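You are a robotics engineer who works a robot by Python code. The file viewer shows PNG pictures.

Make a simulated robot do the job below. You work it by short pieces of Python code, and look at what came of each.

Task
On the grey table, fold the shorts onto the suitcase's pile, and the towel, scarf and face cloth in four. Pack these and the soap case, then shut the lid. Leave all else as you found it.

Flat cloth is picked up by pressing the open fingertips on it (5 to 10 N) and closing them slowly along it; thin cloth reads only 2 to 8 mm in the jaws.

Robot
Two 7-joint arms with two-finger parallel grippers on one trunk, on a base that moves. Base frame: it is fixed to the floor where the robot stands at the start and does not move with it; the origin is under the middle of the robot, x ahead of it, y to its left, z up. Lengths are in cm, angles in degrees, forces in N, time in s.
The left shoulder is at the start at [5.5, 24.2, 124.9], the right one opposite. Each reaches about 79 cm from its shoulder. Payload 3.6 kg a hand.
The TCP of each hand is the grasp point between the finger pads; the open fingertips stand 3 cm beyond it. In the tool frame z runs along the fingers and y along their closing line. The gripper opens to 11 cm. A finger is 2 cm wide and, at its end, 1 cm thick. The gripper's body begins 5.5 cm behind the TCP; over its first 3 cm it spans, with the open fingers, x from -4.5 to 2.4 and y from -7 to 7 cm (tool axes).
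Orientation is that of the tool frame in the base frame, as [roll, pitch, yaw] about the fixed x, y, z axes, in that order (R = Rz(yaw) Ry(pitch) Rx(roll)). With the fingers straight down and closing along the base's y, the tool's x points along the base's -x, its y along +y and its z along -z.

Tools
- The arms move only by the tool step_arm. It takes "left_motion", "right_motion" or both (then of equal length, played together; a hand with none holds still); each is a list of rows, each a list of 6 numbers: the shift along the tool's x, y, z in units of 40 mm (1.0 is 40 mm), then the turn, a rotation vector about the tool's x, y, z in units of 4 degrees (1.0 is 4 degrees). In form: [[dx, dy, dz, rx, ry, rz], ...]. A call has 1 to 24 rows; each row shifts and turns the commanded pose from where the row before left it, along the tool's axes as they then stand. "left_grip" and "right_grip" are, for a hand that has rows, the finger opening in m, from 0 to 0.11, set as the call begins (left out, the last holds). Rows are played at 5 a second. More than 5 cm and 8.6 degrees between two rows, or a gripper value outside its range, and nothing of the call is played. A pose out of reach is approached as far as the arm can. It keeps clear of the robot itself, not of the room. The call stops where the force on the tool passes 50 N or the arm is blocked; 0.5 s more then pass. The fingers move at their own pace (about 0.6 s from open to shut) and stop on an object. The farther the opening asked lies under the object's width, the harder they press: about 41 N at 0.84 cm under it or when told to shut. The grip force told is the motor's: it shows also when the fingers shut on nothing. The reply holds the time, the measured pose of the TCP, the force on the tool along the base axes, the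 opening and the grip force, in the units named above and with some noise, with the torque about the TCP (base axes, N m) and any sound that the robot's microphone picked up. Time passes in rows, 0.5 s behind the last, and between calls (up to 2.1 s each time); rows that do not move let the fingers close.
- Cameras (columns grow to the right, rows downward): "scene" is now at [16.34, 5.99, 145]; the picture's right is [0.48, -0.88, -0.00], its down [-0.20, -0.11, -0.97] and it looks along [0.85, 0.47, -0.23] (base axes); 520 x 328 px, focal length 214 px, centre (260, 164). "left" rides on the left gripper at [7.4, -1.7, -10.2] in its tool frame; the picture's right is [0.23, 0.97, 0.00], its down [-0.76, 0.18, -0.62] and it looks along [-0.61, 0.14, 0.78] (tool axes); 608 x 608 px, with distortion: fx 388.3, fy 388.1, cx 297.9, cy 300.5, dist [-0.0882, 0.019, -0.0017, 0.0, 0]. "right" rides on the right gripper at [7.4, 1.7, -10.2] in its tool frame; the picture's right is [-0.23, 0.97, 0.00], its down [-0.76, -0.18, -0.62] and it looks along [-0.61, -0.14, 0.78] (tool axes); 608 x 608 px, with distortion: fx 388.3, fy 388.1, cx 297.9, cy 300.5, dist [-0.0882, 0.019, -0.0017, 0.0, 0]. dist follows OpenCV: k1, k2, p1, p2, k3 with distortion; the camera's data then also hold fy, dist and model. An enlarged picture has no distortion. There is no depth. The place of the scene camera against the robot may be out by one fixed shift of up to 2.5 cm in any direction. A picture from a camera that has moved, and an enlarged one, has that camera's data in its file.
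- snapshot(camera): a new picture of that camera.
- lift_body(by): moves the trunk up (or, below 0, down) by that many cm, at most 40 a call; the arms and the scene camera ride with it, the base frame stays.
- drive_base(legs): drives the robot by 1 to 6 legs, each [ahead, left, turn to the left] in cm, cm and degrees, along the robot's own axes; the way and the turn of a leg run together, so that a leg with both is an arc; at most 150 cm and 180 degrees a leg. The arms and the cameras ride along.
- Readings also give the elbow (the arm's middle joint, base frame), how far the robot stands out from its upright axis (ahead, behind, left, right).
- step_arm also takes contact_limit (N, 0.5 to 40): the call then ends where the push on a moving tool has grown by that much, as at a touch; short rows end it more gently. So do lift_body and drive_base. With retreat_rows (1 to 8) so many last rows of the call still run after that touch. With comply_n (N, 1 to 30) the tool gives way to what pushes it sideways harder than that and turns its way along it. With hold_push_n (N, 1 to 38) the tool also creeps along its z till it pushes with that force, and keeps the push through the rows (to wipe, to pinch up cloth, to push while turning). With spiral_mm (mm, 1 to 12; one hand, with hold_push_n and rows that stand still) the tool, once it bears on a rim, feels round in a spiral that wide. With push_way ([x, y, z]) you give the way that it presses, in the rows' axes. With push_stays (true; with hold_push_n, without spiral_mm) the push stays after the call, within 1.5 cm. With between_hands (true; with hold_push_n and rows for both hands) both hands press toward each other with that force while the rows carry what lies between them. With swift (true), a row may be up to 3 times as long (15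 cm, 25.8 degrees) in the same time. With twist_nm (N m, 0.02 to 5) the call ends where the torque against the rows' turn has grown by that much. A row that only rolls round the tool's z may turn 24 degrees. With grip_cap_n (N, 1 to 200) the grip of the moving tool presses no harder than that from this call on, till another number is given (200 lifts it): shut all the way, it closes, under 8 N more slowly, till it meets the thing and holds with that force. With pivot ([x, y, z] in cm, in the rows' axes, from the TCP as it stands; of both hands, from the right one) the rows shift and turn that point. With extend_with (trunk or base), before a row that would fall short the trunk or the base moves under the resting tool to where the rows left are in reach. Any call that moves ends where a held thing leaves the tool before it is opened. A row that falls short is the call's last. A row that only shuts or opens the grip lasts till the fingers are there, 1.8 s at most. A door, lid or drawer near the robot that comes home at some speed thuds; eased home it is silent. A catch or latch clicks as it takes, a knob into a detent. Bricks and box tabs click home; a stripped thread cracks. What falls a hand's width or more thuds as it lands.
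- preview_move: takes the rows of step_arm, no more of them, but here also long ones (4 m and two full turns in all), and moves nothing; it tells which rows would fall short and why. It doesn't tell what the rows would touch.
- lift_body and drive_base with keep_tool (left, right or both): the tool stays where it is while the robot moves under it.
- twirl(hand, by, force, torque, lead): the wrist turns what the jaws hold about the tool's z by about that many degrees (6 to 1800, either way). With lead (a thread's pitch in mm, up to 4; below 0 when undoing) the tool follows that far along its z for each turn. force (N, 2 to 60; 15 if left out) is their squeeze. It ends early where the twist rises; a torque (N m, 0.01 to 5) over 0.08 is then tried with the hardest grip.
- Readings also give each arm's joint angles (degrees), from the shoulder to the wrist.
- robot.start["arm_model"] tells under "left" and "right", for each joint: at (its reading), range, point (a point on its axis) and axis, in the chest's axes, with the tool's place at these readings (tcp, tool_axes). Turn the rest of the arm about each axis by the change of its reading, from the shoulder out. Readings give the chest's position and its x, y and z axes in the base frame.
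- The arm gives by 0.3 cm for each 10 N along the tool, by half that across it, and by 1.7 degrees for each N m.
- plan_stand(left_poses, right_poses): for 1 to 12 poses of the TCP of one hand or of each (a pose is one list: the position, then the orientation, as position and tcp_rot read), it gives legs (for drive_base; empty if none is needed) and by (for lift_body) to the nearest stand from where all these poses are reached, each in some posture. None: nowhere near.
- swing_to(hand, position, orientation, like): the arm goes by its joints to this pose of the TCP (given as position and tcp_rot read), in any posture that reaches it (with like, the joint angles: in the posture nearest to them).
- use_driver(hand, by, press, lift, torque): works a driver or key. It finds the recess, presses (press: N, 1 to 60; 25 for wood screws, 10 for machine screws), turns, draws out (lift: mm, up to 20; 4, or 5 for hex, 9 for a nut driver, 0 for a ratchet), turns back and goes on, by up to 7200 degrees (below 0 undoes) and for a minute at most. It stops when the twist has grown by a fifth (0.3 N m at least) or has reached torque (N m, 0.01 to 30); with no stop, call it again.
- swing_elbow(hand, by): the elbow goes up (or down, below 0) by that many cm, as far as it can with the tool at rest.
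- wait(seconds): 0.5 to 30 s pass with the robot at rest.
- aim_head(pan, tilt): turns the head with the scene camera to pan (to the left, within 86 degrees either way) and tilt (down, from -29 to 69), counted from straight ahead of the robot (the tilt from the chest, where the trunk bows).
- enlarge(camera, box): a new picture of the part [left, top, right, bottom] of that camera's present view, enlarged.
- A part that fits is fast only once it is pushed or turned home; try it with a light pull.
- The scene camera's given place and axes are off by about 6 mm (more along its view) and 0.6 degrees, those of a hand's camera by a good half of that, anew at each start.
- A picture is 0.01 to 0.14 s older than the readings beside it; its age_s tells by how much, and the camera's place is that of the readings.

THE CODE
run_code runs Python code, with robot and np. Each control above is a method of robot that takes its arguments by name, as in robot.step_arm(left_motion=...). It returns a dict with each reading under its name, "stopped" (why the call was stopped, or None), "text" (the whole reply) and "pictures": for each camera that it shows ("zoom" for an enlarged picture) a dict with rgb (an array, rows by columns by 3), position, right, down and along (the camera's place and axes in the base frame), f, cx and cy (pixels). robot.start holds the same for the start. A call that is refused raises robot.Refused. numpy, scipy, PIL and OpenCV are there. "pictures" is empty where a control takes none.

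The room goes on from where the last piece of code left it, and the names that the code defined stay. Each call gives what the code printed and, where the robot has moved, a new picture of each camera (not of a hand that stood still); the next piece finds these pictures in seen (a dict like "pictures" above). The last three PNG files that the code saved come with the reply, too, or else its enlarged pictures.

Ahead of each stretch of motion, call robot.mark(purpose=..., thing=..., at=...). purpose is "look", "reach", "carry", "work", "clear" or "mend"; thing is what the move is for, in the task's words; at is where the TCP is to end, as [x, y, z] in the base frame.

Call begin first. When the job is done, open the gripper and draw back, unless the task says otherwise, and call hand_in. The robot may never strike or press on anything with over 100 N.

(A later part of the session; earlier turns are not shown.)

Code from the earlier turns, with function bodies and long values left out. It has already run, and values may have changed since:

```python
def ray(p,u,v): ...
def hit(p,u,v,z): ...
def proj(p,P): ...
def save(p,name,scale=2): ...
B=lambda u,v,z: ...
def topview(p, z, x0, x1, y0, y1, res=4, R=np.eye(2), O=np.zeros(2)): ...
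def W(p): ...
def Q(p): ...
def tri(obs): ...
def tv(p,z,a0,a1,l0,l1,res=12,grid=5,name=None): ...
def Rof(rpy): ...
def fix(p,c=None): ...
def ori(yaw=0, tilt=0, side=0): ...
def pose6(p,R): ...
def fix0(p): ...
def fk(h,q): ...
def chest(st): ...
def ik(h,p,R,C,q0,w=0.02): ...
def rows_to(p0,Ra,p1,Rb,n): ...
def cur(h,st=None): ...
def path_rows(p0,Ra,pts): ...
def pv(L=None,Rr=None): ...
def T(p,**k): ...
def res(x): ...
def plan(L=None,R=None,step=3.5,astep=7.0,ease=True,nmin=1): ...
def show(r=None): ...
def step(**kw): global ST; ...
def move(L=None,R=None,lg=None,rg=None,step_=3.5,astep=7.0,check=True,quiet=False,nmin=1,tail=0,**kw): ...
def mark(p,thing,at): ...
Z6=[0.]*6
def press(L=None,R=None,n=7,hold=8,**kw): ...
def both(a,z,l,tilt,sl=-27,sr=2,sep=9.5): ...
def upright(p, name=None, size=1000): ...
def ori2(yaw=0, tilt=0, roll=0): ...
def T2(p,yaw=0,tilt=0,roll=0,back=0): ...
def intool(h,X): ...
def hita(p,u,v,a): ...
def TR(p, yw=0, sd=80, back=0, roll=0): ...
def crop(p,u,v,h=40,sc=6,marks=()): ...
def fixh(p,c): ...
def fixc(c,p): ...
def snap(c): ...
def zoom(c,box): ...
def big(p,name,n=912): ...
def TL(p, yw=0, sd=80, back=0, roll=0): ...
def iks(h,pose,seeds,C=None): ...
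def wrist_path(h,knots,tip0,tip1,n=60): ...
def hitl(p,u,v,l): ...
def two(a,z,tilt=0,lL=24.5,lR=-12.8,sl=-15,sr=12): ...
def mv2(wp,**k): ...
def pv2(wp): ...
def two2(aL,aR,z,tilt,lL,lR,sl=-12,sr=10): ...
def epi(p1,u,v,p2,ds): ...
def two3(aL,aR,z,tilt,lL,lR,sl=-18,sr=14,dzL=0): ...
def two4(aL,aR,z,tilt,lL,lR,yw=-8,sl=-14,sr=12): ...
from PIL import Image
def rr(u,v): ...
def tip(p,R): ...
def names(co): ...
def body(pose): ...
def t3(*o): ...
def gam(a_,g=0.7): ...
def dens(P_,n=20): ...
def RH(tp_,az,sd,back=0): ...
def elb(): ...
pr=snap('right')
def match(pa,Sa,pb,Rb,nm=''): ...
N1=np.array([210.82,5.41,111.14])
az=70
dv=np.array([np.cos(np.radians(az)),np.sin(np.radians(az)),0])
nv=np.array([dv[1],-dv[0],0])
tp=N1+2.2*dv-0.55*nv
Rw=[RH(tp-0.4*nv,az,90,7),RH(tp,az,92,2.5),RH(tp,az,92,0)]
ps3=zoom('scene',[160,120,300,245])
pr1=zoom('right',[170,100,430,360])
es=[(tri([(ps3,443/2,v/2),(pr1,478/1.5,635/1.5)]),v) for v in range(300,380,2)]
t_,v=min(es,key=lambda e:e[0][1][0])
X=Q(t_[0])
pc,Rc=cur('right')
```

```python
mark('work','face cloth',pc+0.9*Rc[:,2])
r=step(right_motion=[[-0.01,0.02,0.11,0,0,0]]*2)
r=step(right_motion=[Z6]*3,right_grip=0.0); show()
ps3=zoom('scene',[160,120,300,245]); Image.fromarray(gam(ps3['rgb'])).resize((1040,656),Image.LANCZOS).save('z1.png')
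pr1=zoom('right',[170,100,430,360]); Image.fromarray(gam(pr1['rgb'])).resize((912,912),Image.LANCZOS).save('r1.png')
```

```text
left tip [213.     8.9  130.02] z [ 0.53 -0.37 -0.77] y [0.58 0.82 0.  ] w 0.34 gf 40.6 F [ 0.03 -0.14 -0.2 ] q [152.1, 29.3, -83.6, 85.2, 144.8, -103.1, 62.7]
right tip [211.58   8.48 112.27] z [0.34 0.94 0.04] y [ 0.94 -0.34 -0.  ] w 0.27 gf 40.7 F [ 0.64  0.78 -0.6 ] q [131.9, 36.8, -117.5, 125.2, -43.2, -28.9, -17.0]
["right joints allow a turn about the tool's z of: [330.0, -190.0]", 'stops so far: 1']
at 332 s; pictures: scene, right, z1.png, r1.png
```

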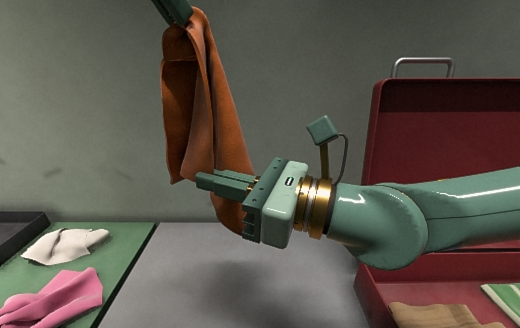

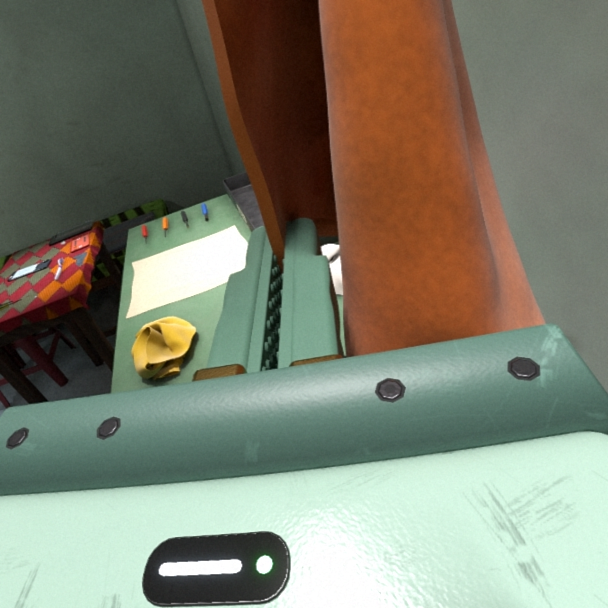

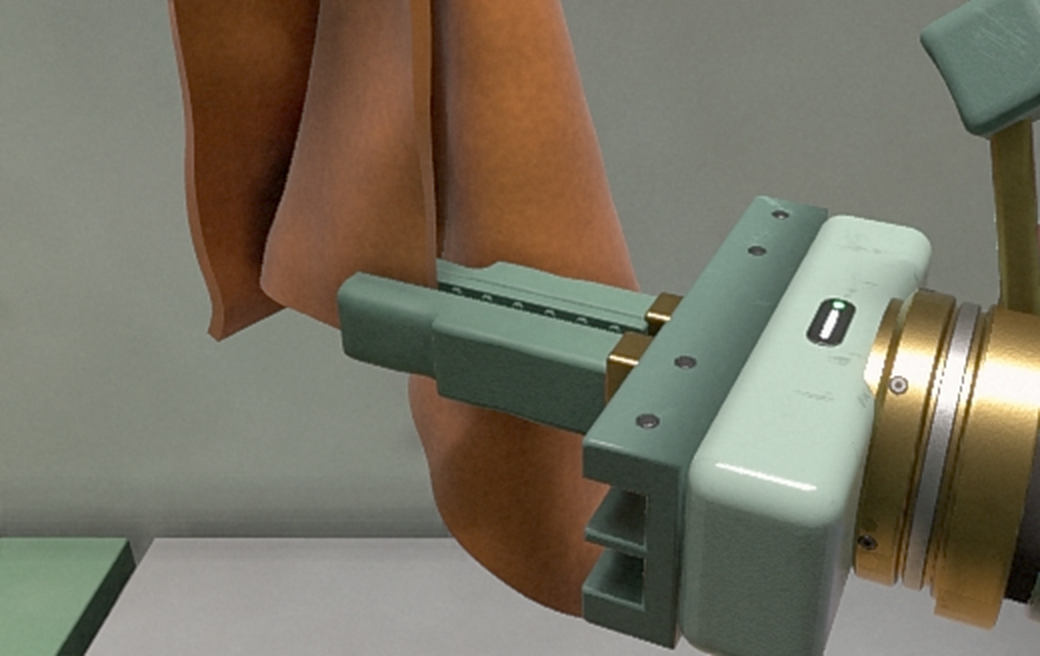

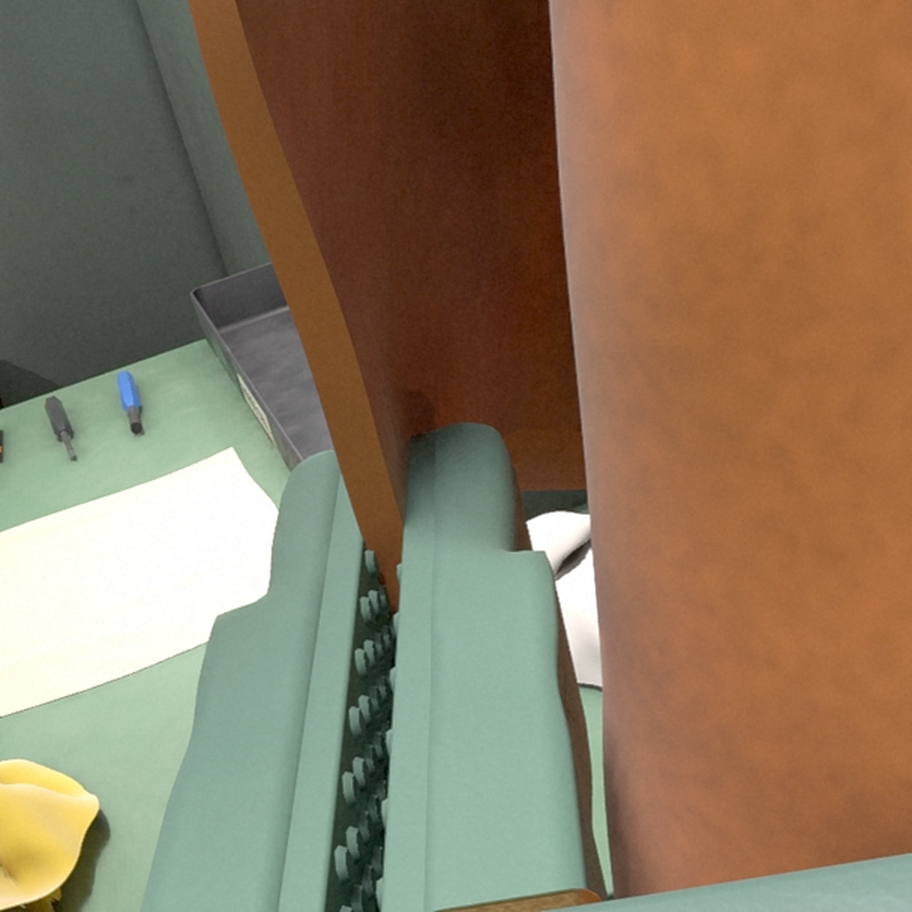

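```python
Lw=[T2((212.5,12,127),-52,44),T2((212,14,121),-70,52),T2((211.5,12.5,115),-83,62),T2((211,9,111),-90,70)]
Rw=[RH((211.5,3,115),76,75),RH((211.2,-1,119),83,55),RH((211,-1.5,122.5),88,36),RH((211,-1,124.5),90,20)]
mark('work','face cloth',Rw[-1][0])
r=move(L=Lw,R=Rw,step_=2.0,astep=5); elb()
ps1=snap('scene'); save(ps1,'s0.png')
```

```text
left tip [210.92   9.02 111.12] z [-0.   -0.94 -0.34] y [ 1.  0. -0.] w 0.34 gf 41.2 F [ 0.17 -1.55  2.8 ] q [90.9, 51.9, -55.6, 109.5, 148.5, -66.0, -20.2]
right tip [211.01  -0.91 124.51] z [-0.    0.34 -0.94] y [ 1. -0. -0.] w 0.27 gf 40.8 F [-0.26  2.33 -3.4 ] q [154.2, 14.8, -104.1, 63.0, -73.3, 118.4, -76.1]
["left joints allow a turn about the tool's z of: [220.0, -210.0]", "right joints allow a turn about the tool's z of: [260.0, -90.0]", 'stops so far: 1']
elbows [193.6  49.4 106.3] [192.9 -27.2 132.7]
at 337 s; pictures: scene, right, left, s0.png
```

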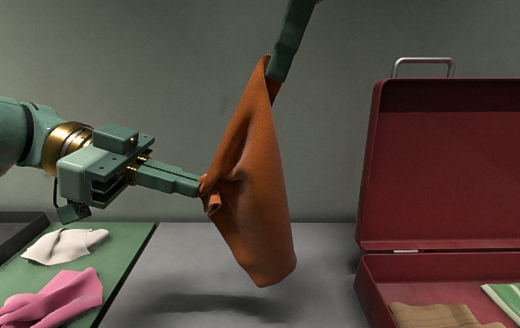

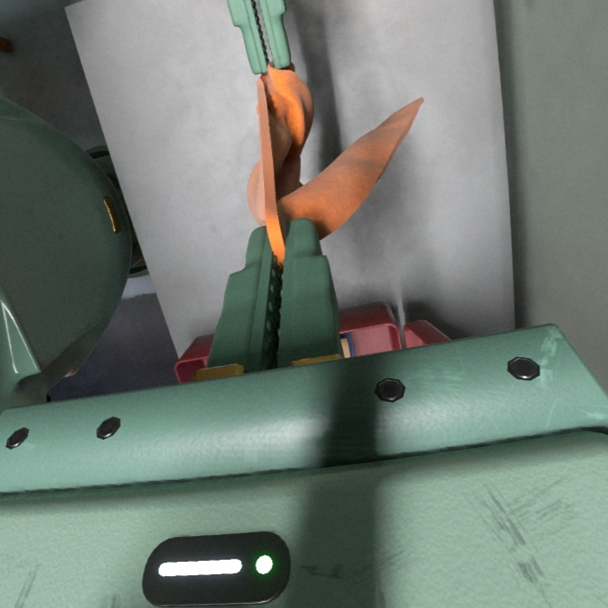

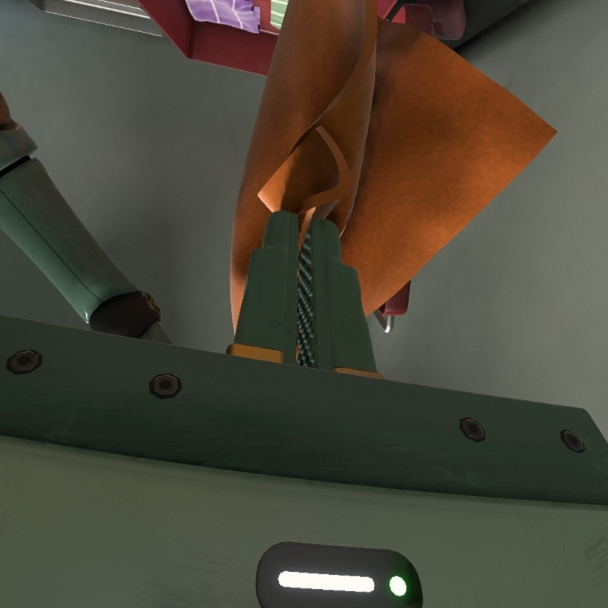

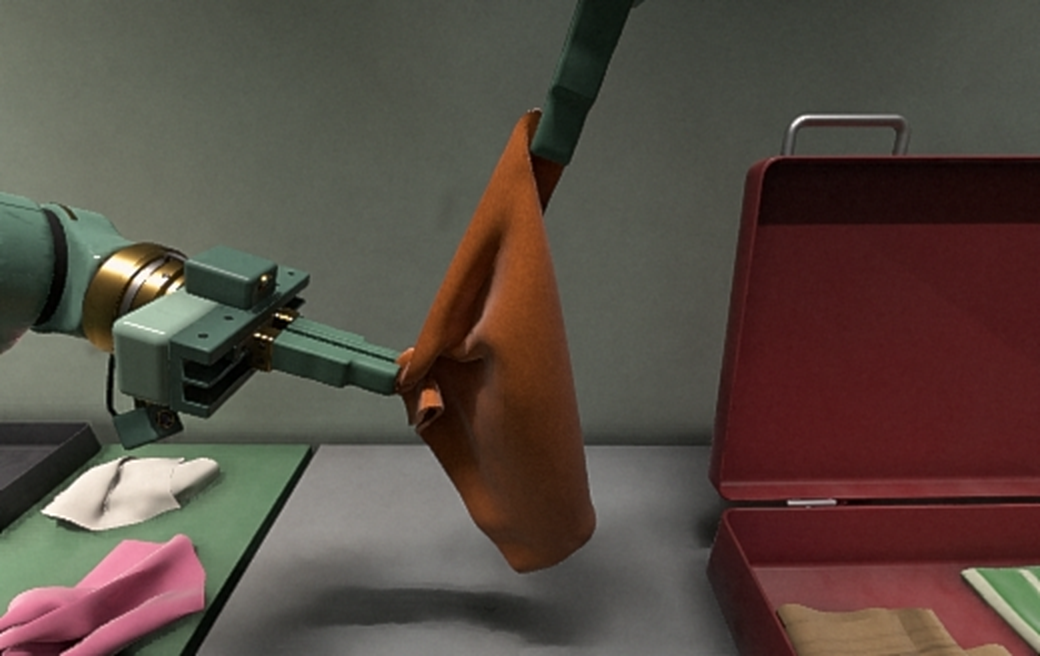

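```python
Lw=[T2((211,9,111),-90,70),T2((211,12,109),-90,74),T2((211,15,105),-90,82)]
mark('reach','face cloth',Lw[-1][0])
r=move(L=Lw,lg=3.6,step_=1.5,astep=4); elb()
r=robot.wait(seconds=1.5); ST=dict(r)
ps1=snap('scene'); save(ps1,'s0.png')
pl=snap('left'); upright(pl,'l0.png',1000)
pr=snap('right'); save(pr,'r0.png')
```

```text
left tip [211.    15.1  104.93] z [ 0.   -0.99 -0.14] y [ 1.  0. -0.] w 3.64 gf 0.1 F [ 0.06  0.08 -0.2 ] q [61.0, 56.9, -36.7, 108.8, 157.7, -68.5, -40.4]
right tip [210.98  -0.97 124.62] z [-0.    0.34 -0.94] y [ 1. -0. -0.] w 0.27 gf 41.0 F [ 0.05  0.8  -0.7 ] q [154.1, 14.9, -104.1, 63.1, -73.2, 118.2, -75.9]
["left joints allow a turn about the tool's z of: [210.0, -220.0]", 'stops so far: 1']
elbows [187.8  51.5  98.6] [192.9 -27.3 132.8]
at 343 s; pictures: scene, left, s0.png, l0.png, r0.png
```

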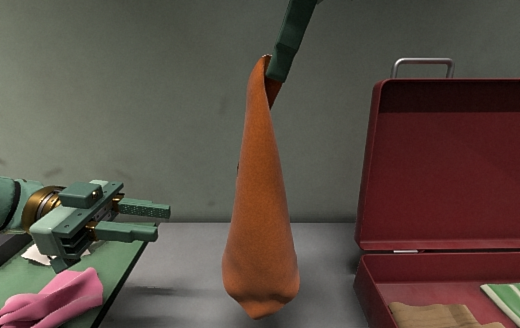

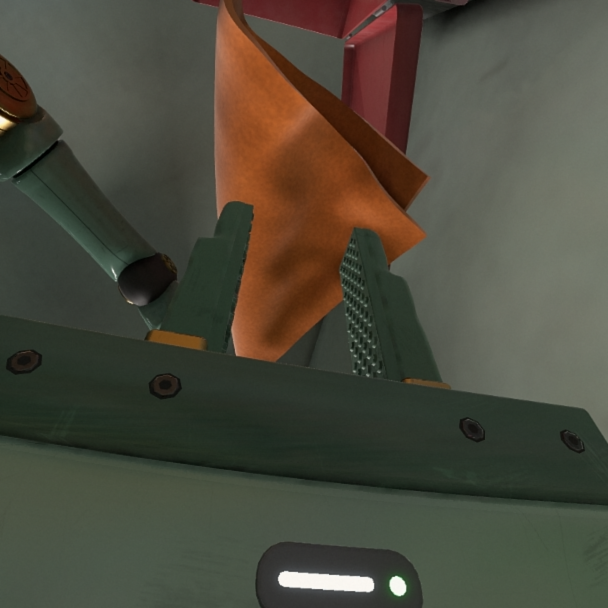

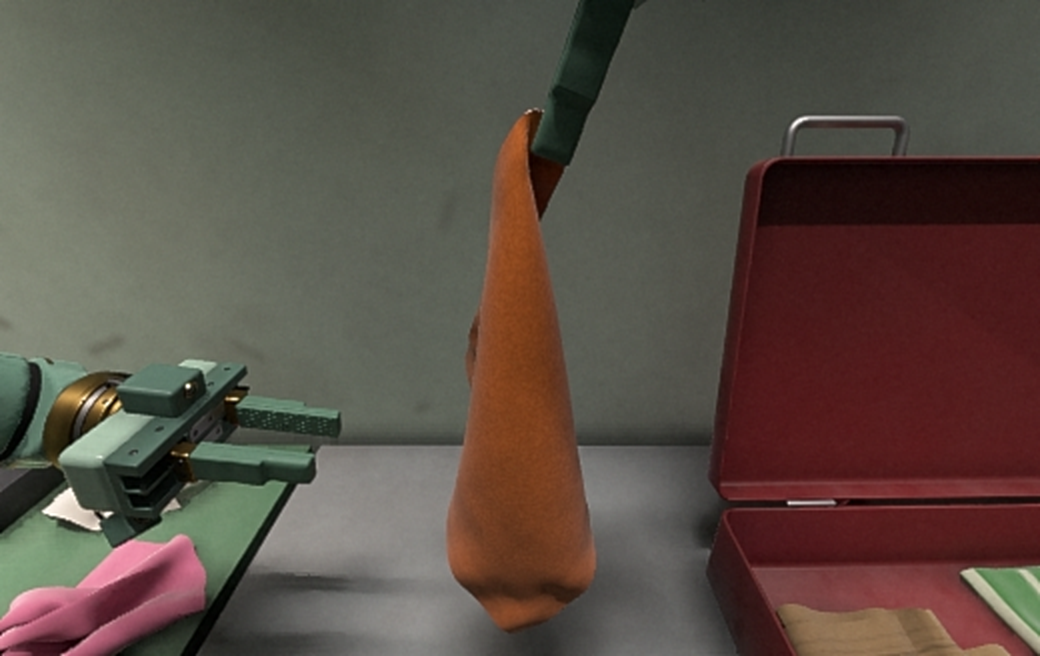

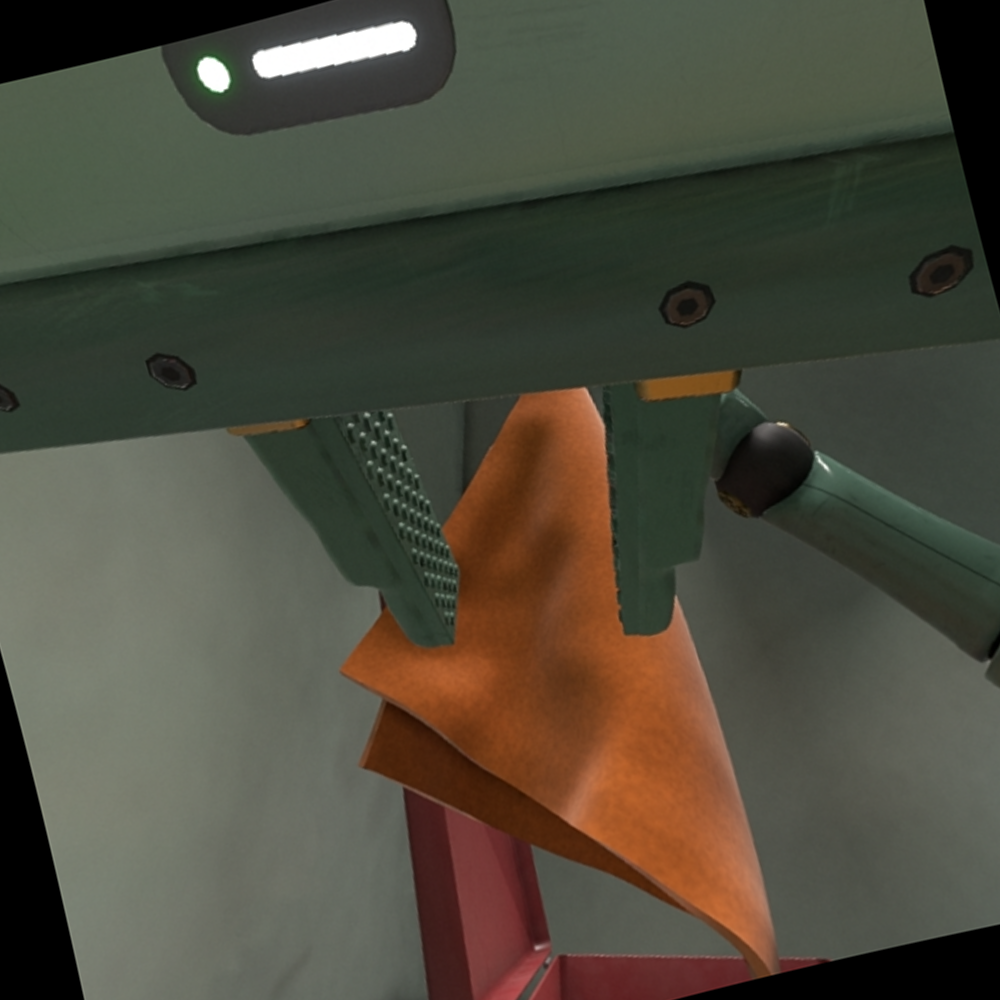

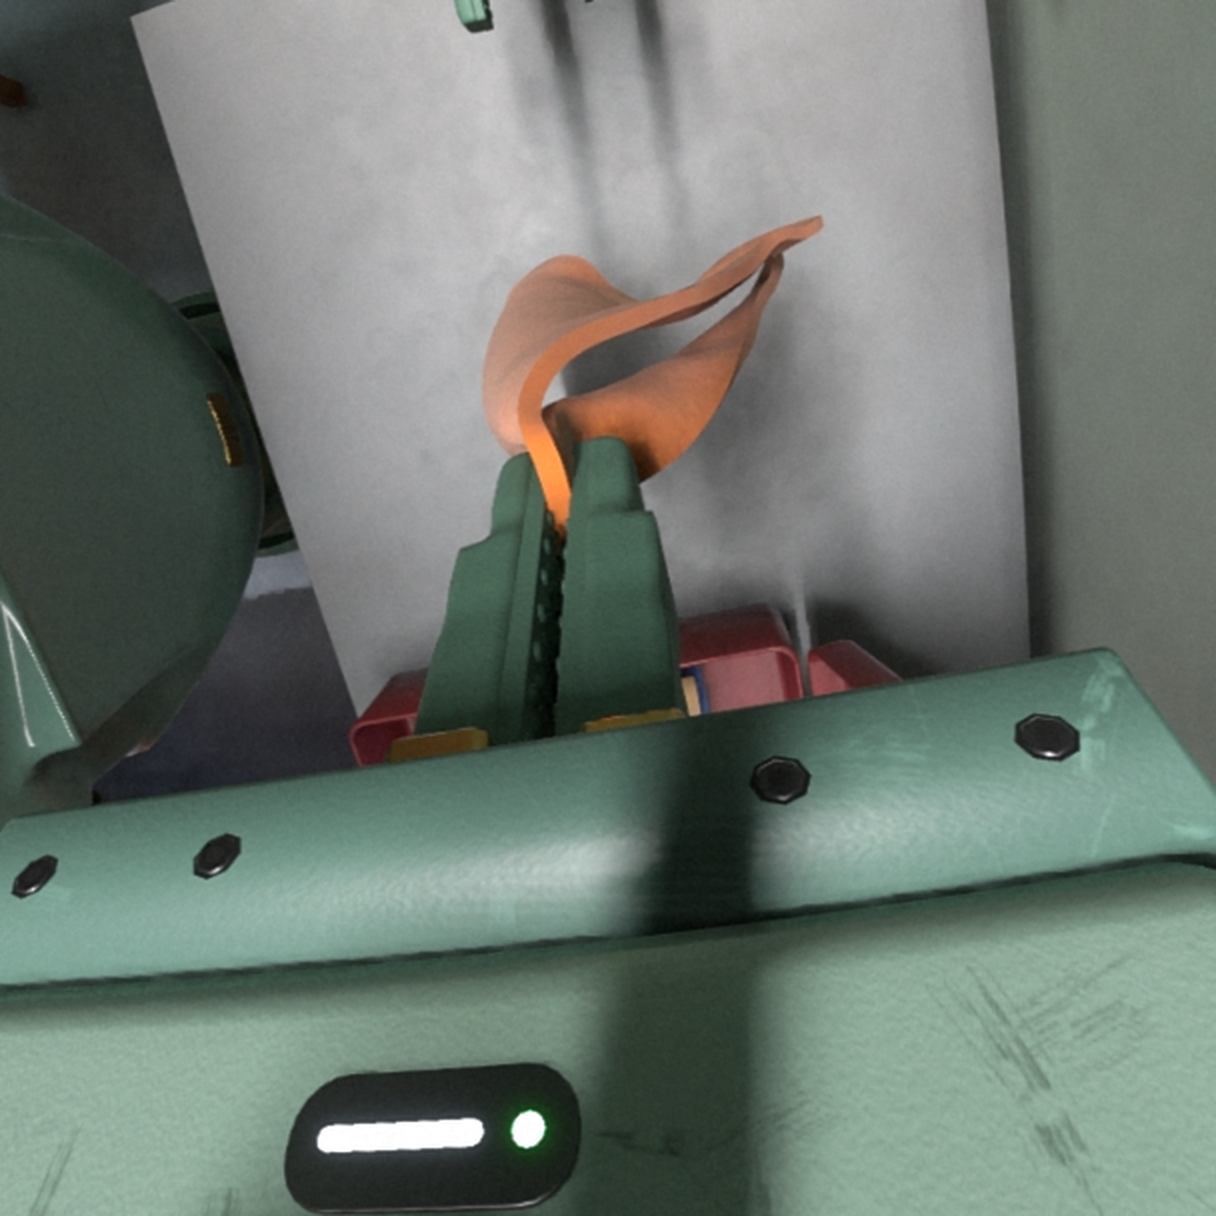

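```python
print('B',t3((pl,426.5,236.5),(pr,822/2,222/2)))
print('D',t3((pl,430.5,177),(pr,780/2,258/2)))
plz=zoom('left',[330,140,470,280]); Image.fromarray(gam(plz['rgb'])).resize((1216,1216),Image.LANCZOS).save('l1.png')
prz=zoom('right',[300,80,440,220]); Image.fromarray(gam(prz['rgb'],1)).resize((1216,1216),Image.LANCZOS).save('r1.png')
```

```text
B (array([220.37,   4.56, 106.55]), [0.44, 0.44])
D (array([219.28,   3.81, 102.88]), [0.56, 0.56])
at 345 s; pictures: l1.png, r1.png
```

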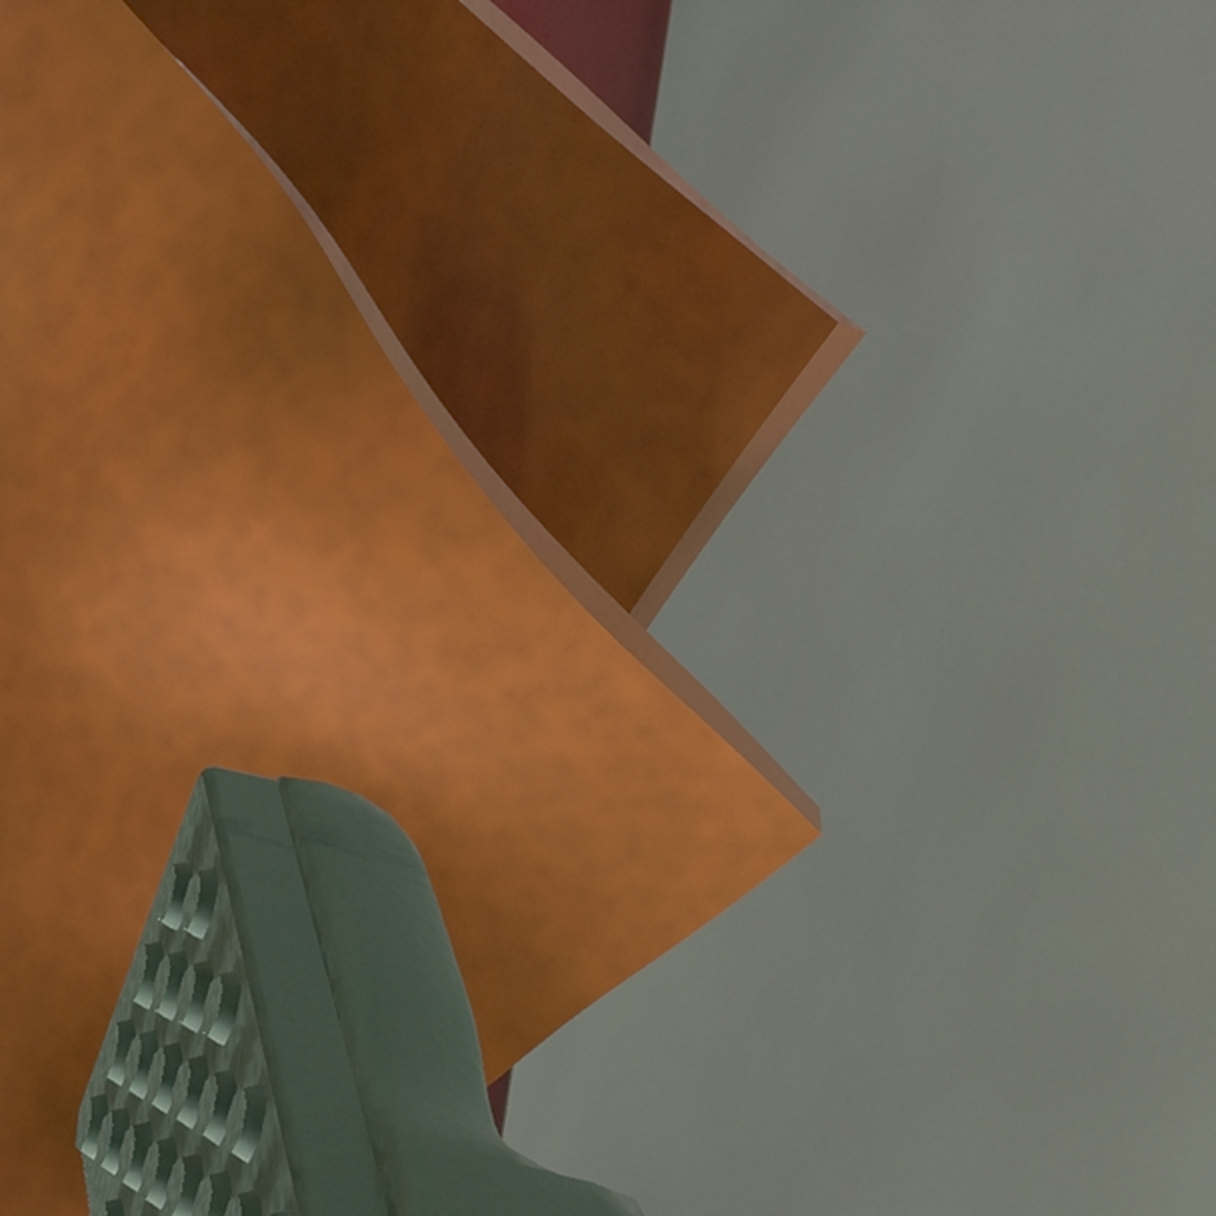

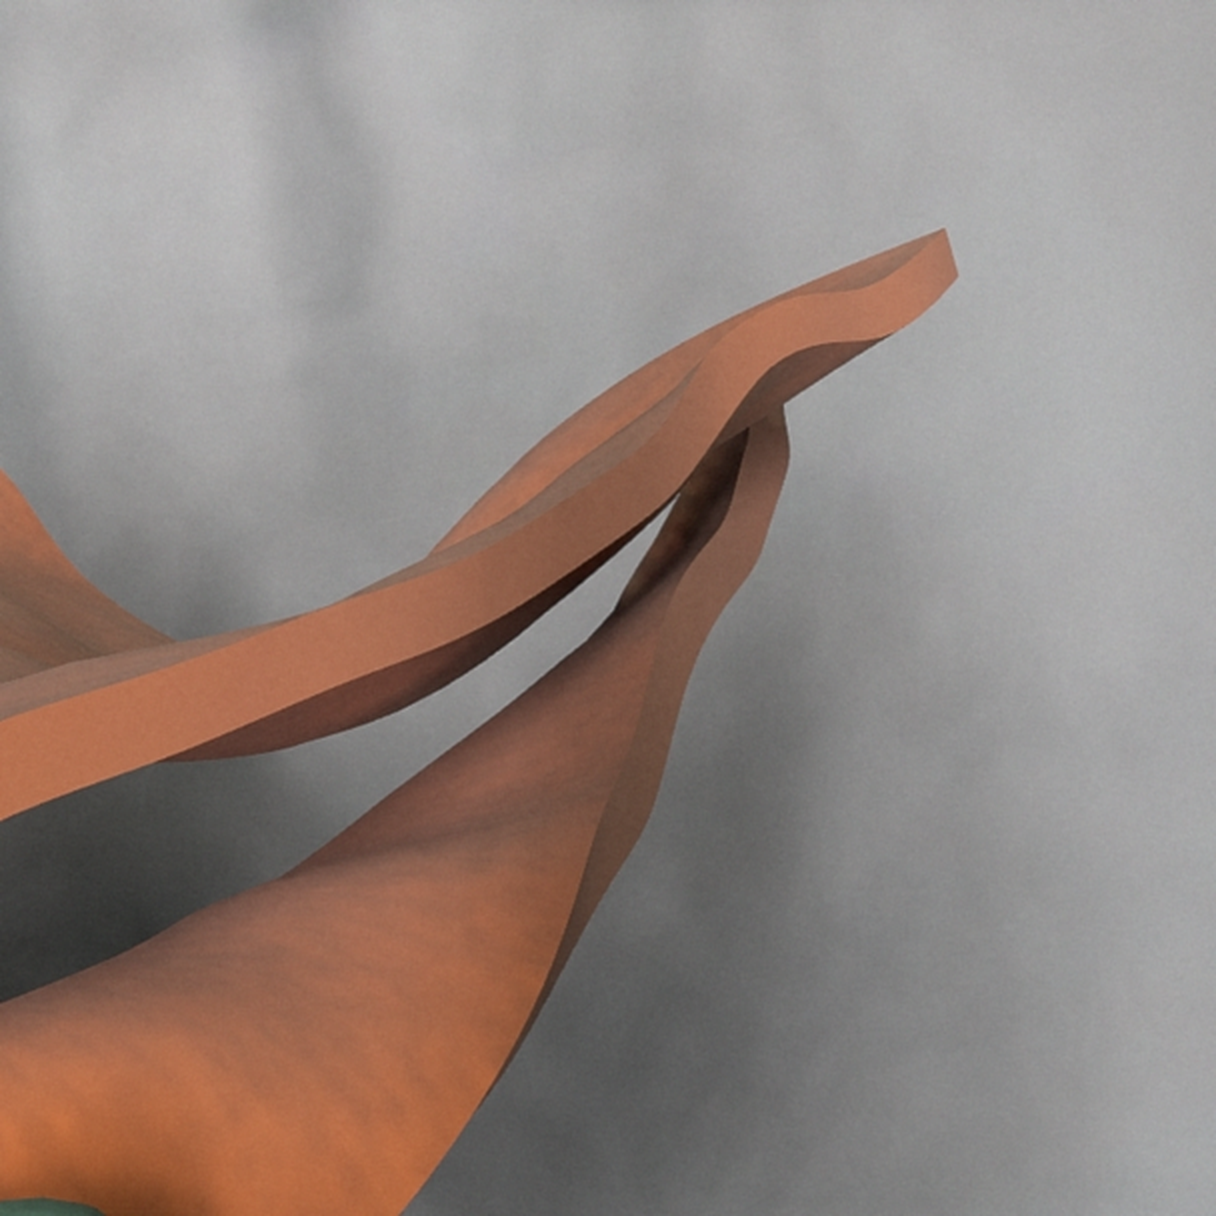

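```python
Rw=[RH((209,-4,122.5),158,20)]; Lw=[T2((207.5,13,106.5),-92,76)]
mark('reach','face cloth',Lw[-1][0])
r=move(L=Lw,R=Rw,lg=3.0,astep=4); elb()
r=robot.wait(seconds=1.5); ST=dict(r)
ps1=snap('scene'); save(ps1,'s0.png')
pl=snap('left'); save(pl,'l0.png')
```

```text
left tip [207.45  12.91 106.44] z [-0.04 -0.97 -0.25] y [ 1.   -0.04 -0.  ] w 3.03 gf 0.1 F [-0.06 -0.08 -0.2 ] q [65.1, 57.2, -36.3, 116.8, 151.1, -69.3, -28.0]
right tip [209.19  -3.93 122.68] z [-0.3   0.15 -0.94] y [0.42 0.91 0.01] w 0.27 gf 41.2 F [ 0.44  0.67 -0.5 ] q [152.6, 6.8, -115.5, 50.4, -86.9, 153.9, -172.2]
["left joints allow a turn about the tool's z of: [210.0, -210.0]", "right joints allow a turn about the tool's z of: [350.0, 0.0]", 'stops so far: 1']
elbows [188.5  51.6  99.8] [194.2 -23.1 132.2]
at 351 s; pictures: scene, right, left, s0.png, l0.png
```

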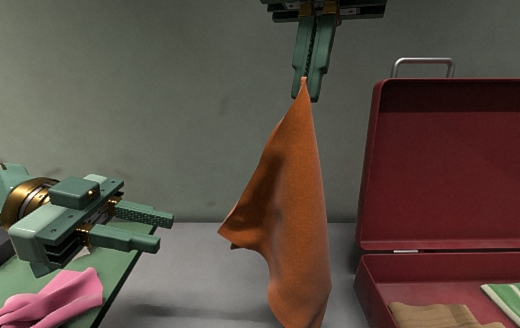

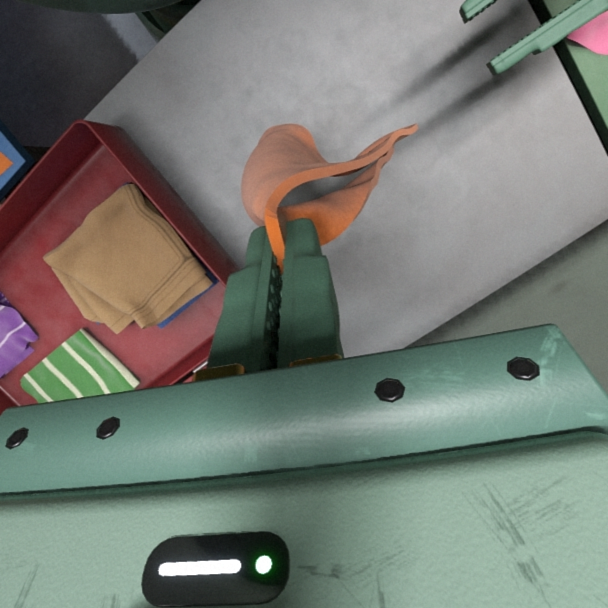

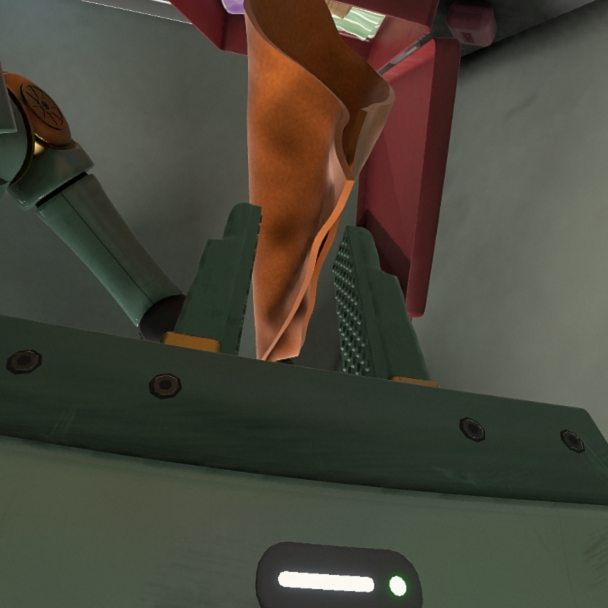

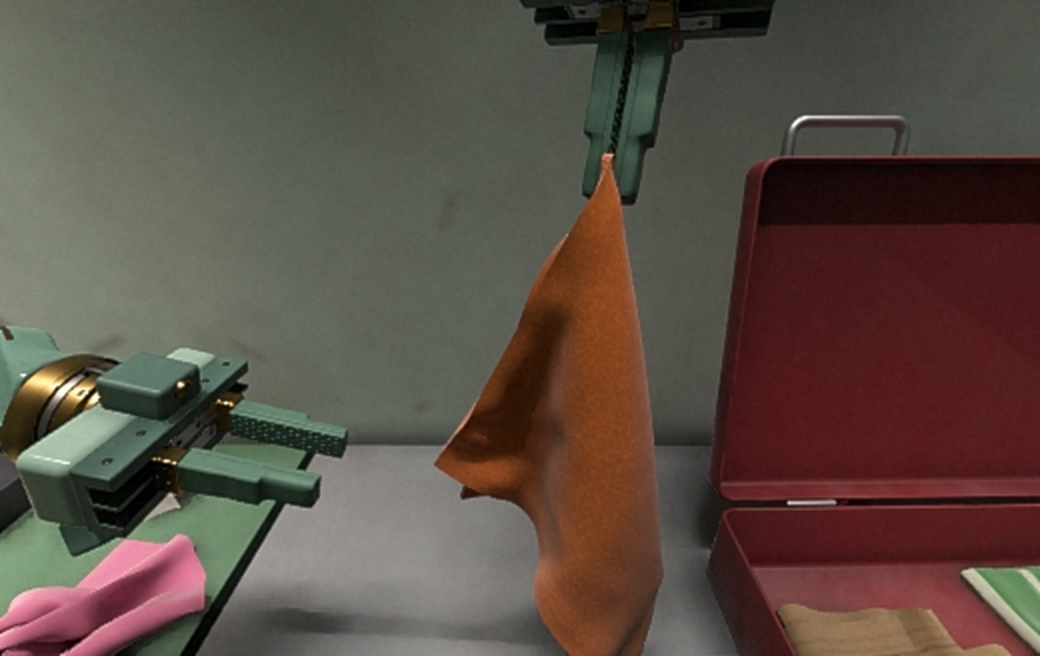

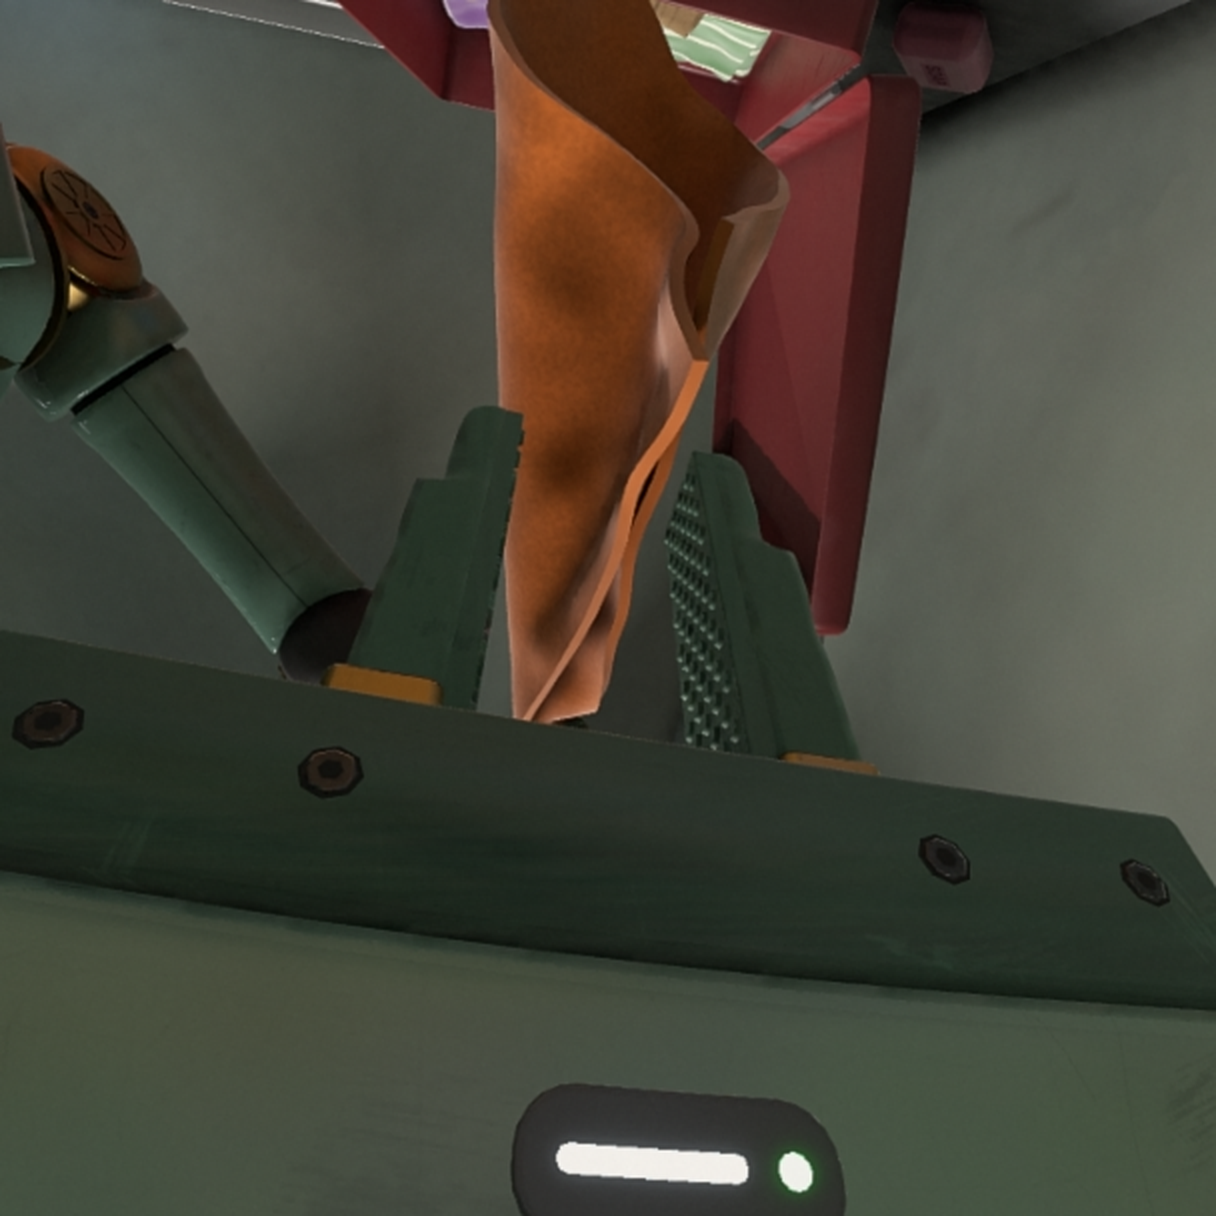

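```python
so3=zoom('left',[420,0,530,110])
ps3=zoom('scene',[200,195,300,265]); Image.fromarray(gam(ps3['rgb'])).resize((1040,656),Image.LANCZOS).save('z1.png')
plz=zoom('left',[260,90,430,260]); Image.fromarray(gam(plz['rgb'])).resize((1216,1216),Image.LANCZOS).save('l1.png')
prz=zoom('right',[330,90,440,200]); Image.fromarray(gam(prz['rgb'],1)).resize((1216,1216),Image.LANCZOS).save('r1.png')
```

```text
at 351 s; pictures: z1.png, l1.png, r1.png
```

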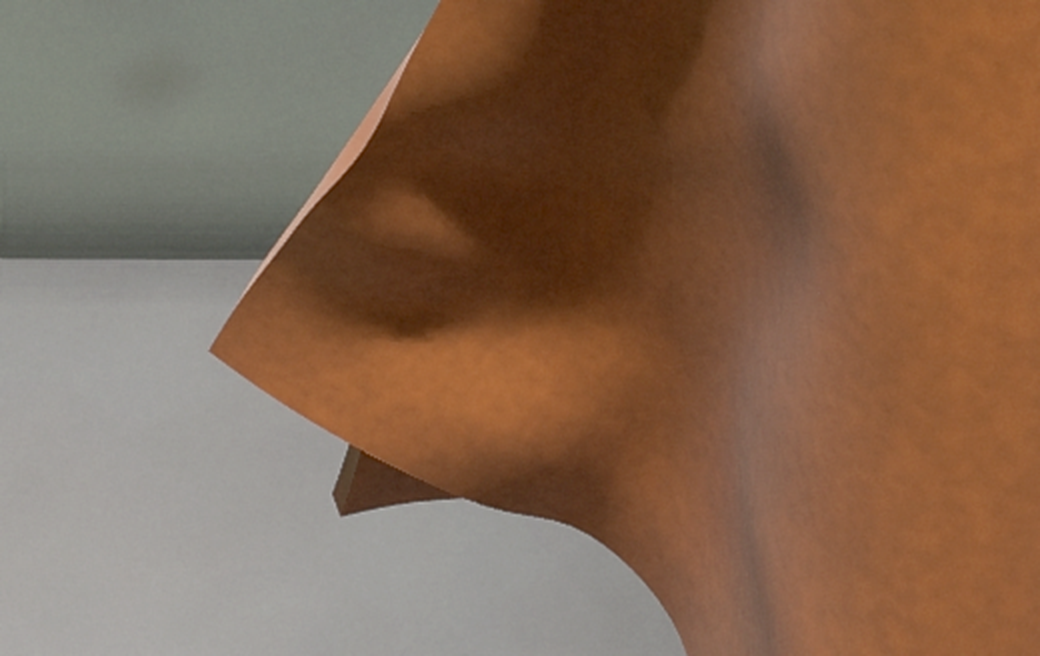

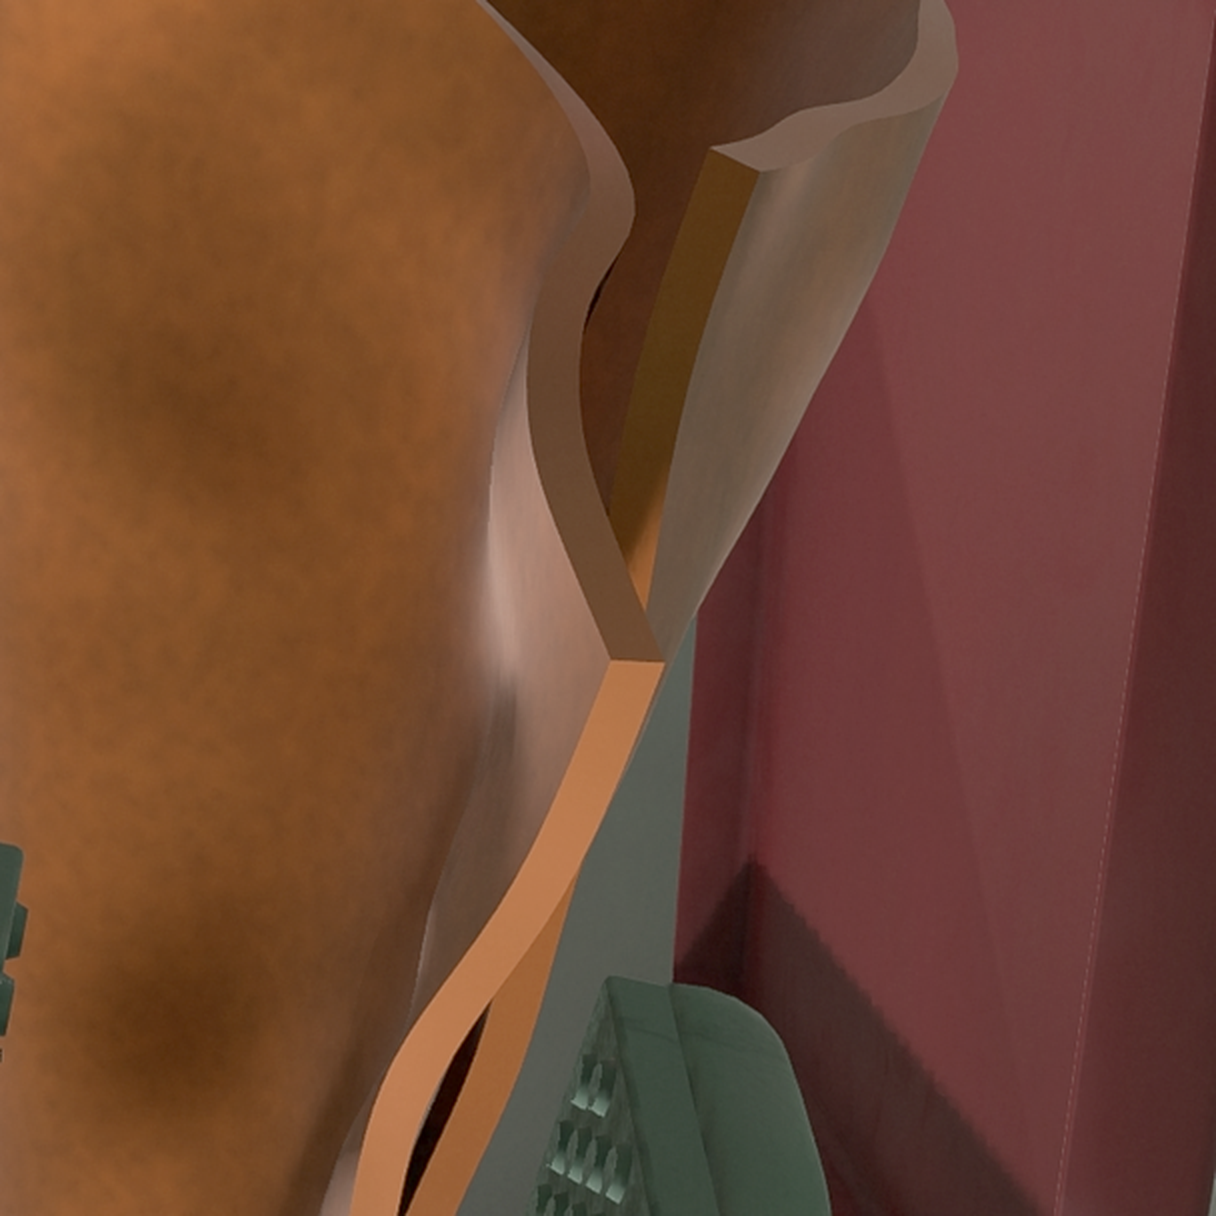

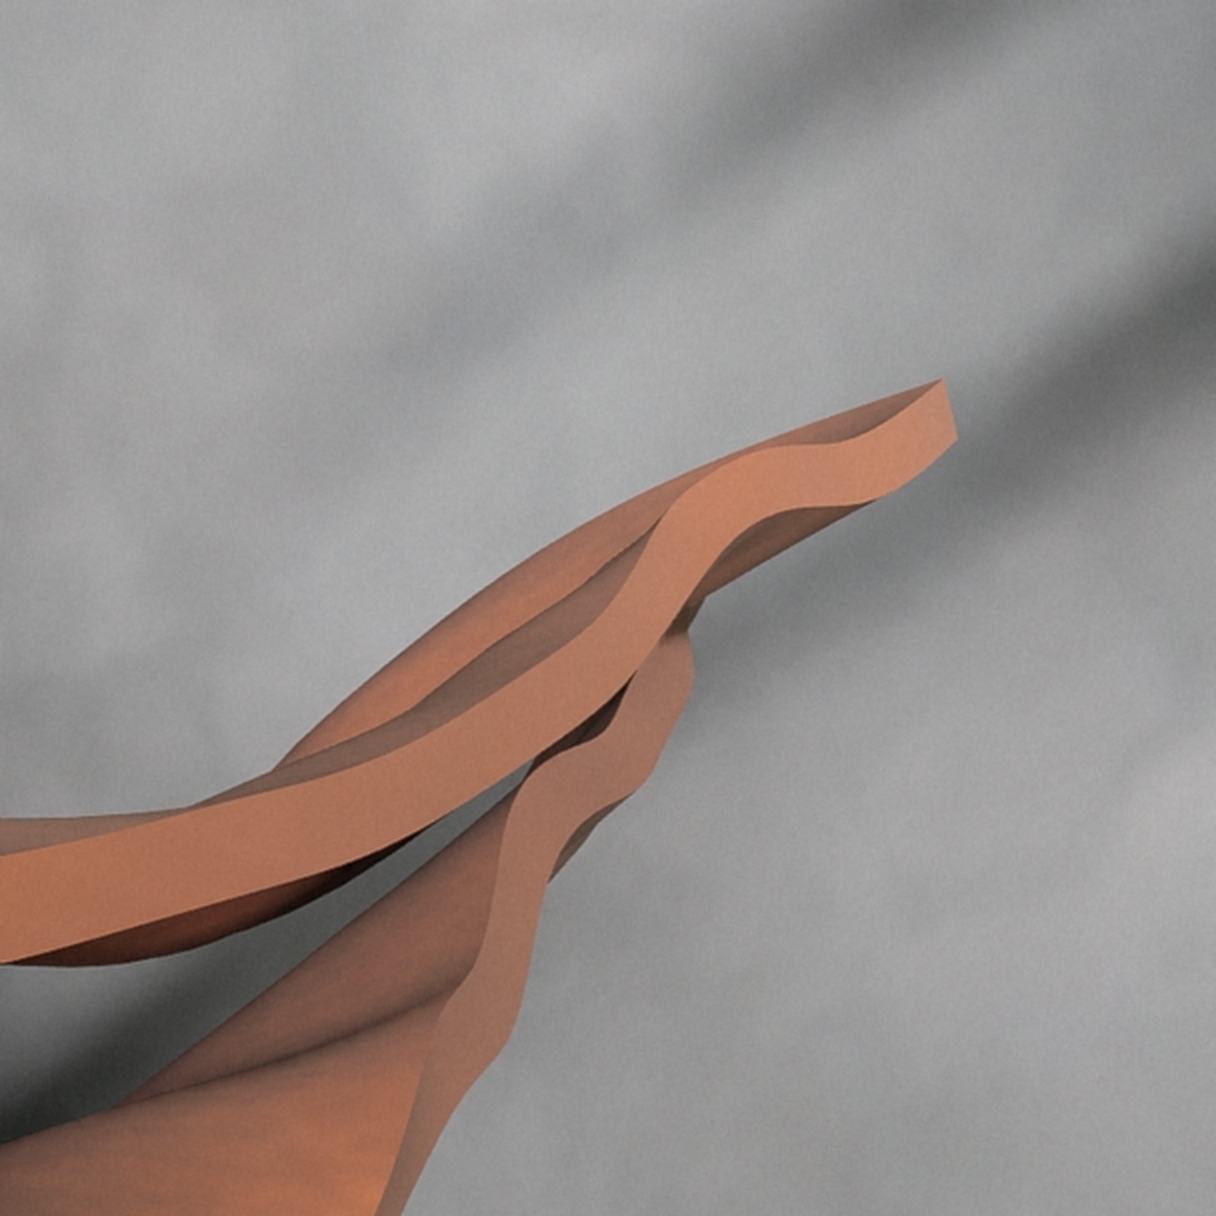

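```python
print('B',t3((ps3,210/2,350/2),(plz,611/2,659/2)), t3((ps3,210/2,350/2),(prz,942/2,380/2)), t3((plz,611/2,659/2),(prz,942/2,380/2)))
print('D',t3((ps3,338/2,505/2),(plz,735/2,160/2)))
match(ps3,[(250,290),(300,225),(360,155),(400,80)],plz,[(611,659),(560,775),(505,900),(430,1005),(385,1075),(355,1190)],'Bup')
match(ps3,[(270,393),(350,443),(430,485),(500,510)],plz,[(611,659),(570,565),(535,470),(527,390),(535,300),(570,230),(588,170)],'Blow')
match(ps3,[(355,447)],plz,[(712,150),(680,230),(650,340),(625,450),(608,520)],'Dup')
pc,Rc=cur('left')
```

```text
B (array([209.68,   6.61, 104.22]), [0.13, 0.13]) (array([209.47,   6.65, 104.27]), [0.1, 0.1]) (array([209.61,   6.77, 104.28]), [0.14, 0.14])
D (array([209.9 ,   4.93, 100.68]), [0.13, 0.13])
Bup (250, 290) [568. 758.] [209.76   5.92 105.16] [0.0, 0.0]
Bup (300, 225) [505. 900.] [209.68   5.07 106.49] [0.0, 0.0]
Bup (360, 155) [ 405. 1044.] [209.29   4.05 108.09] [0.0, 0.0]
Bup (400, 80) [ 362. 1161.] [209.25   3.42 109.42] [0.01, 0.01]
Blow (270, 393) [558. 532.] [209.28   5.68 103.57] [0.0, 0.0]
Blow (350, 443) [530. 418.] [208.99   4.49 102.85] [0.0, 0.0]
Blow (430, 485) [535. 304.] [208.94   3.32 102.01] [0.0, 0.0]
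Blow (500, 510) [578. 203.] [209.22   2.3  101.15] [0.0, 0.0]
Dup (355, 447) [658. 312.] [209.77   4.57 101.9 ] [0.01, 0.01]
at 351 s; pictures: none, as the robot has not moved
```

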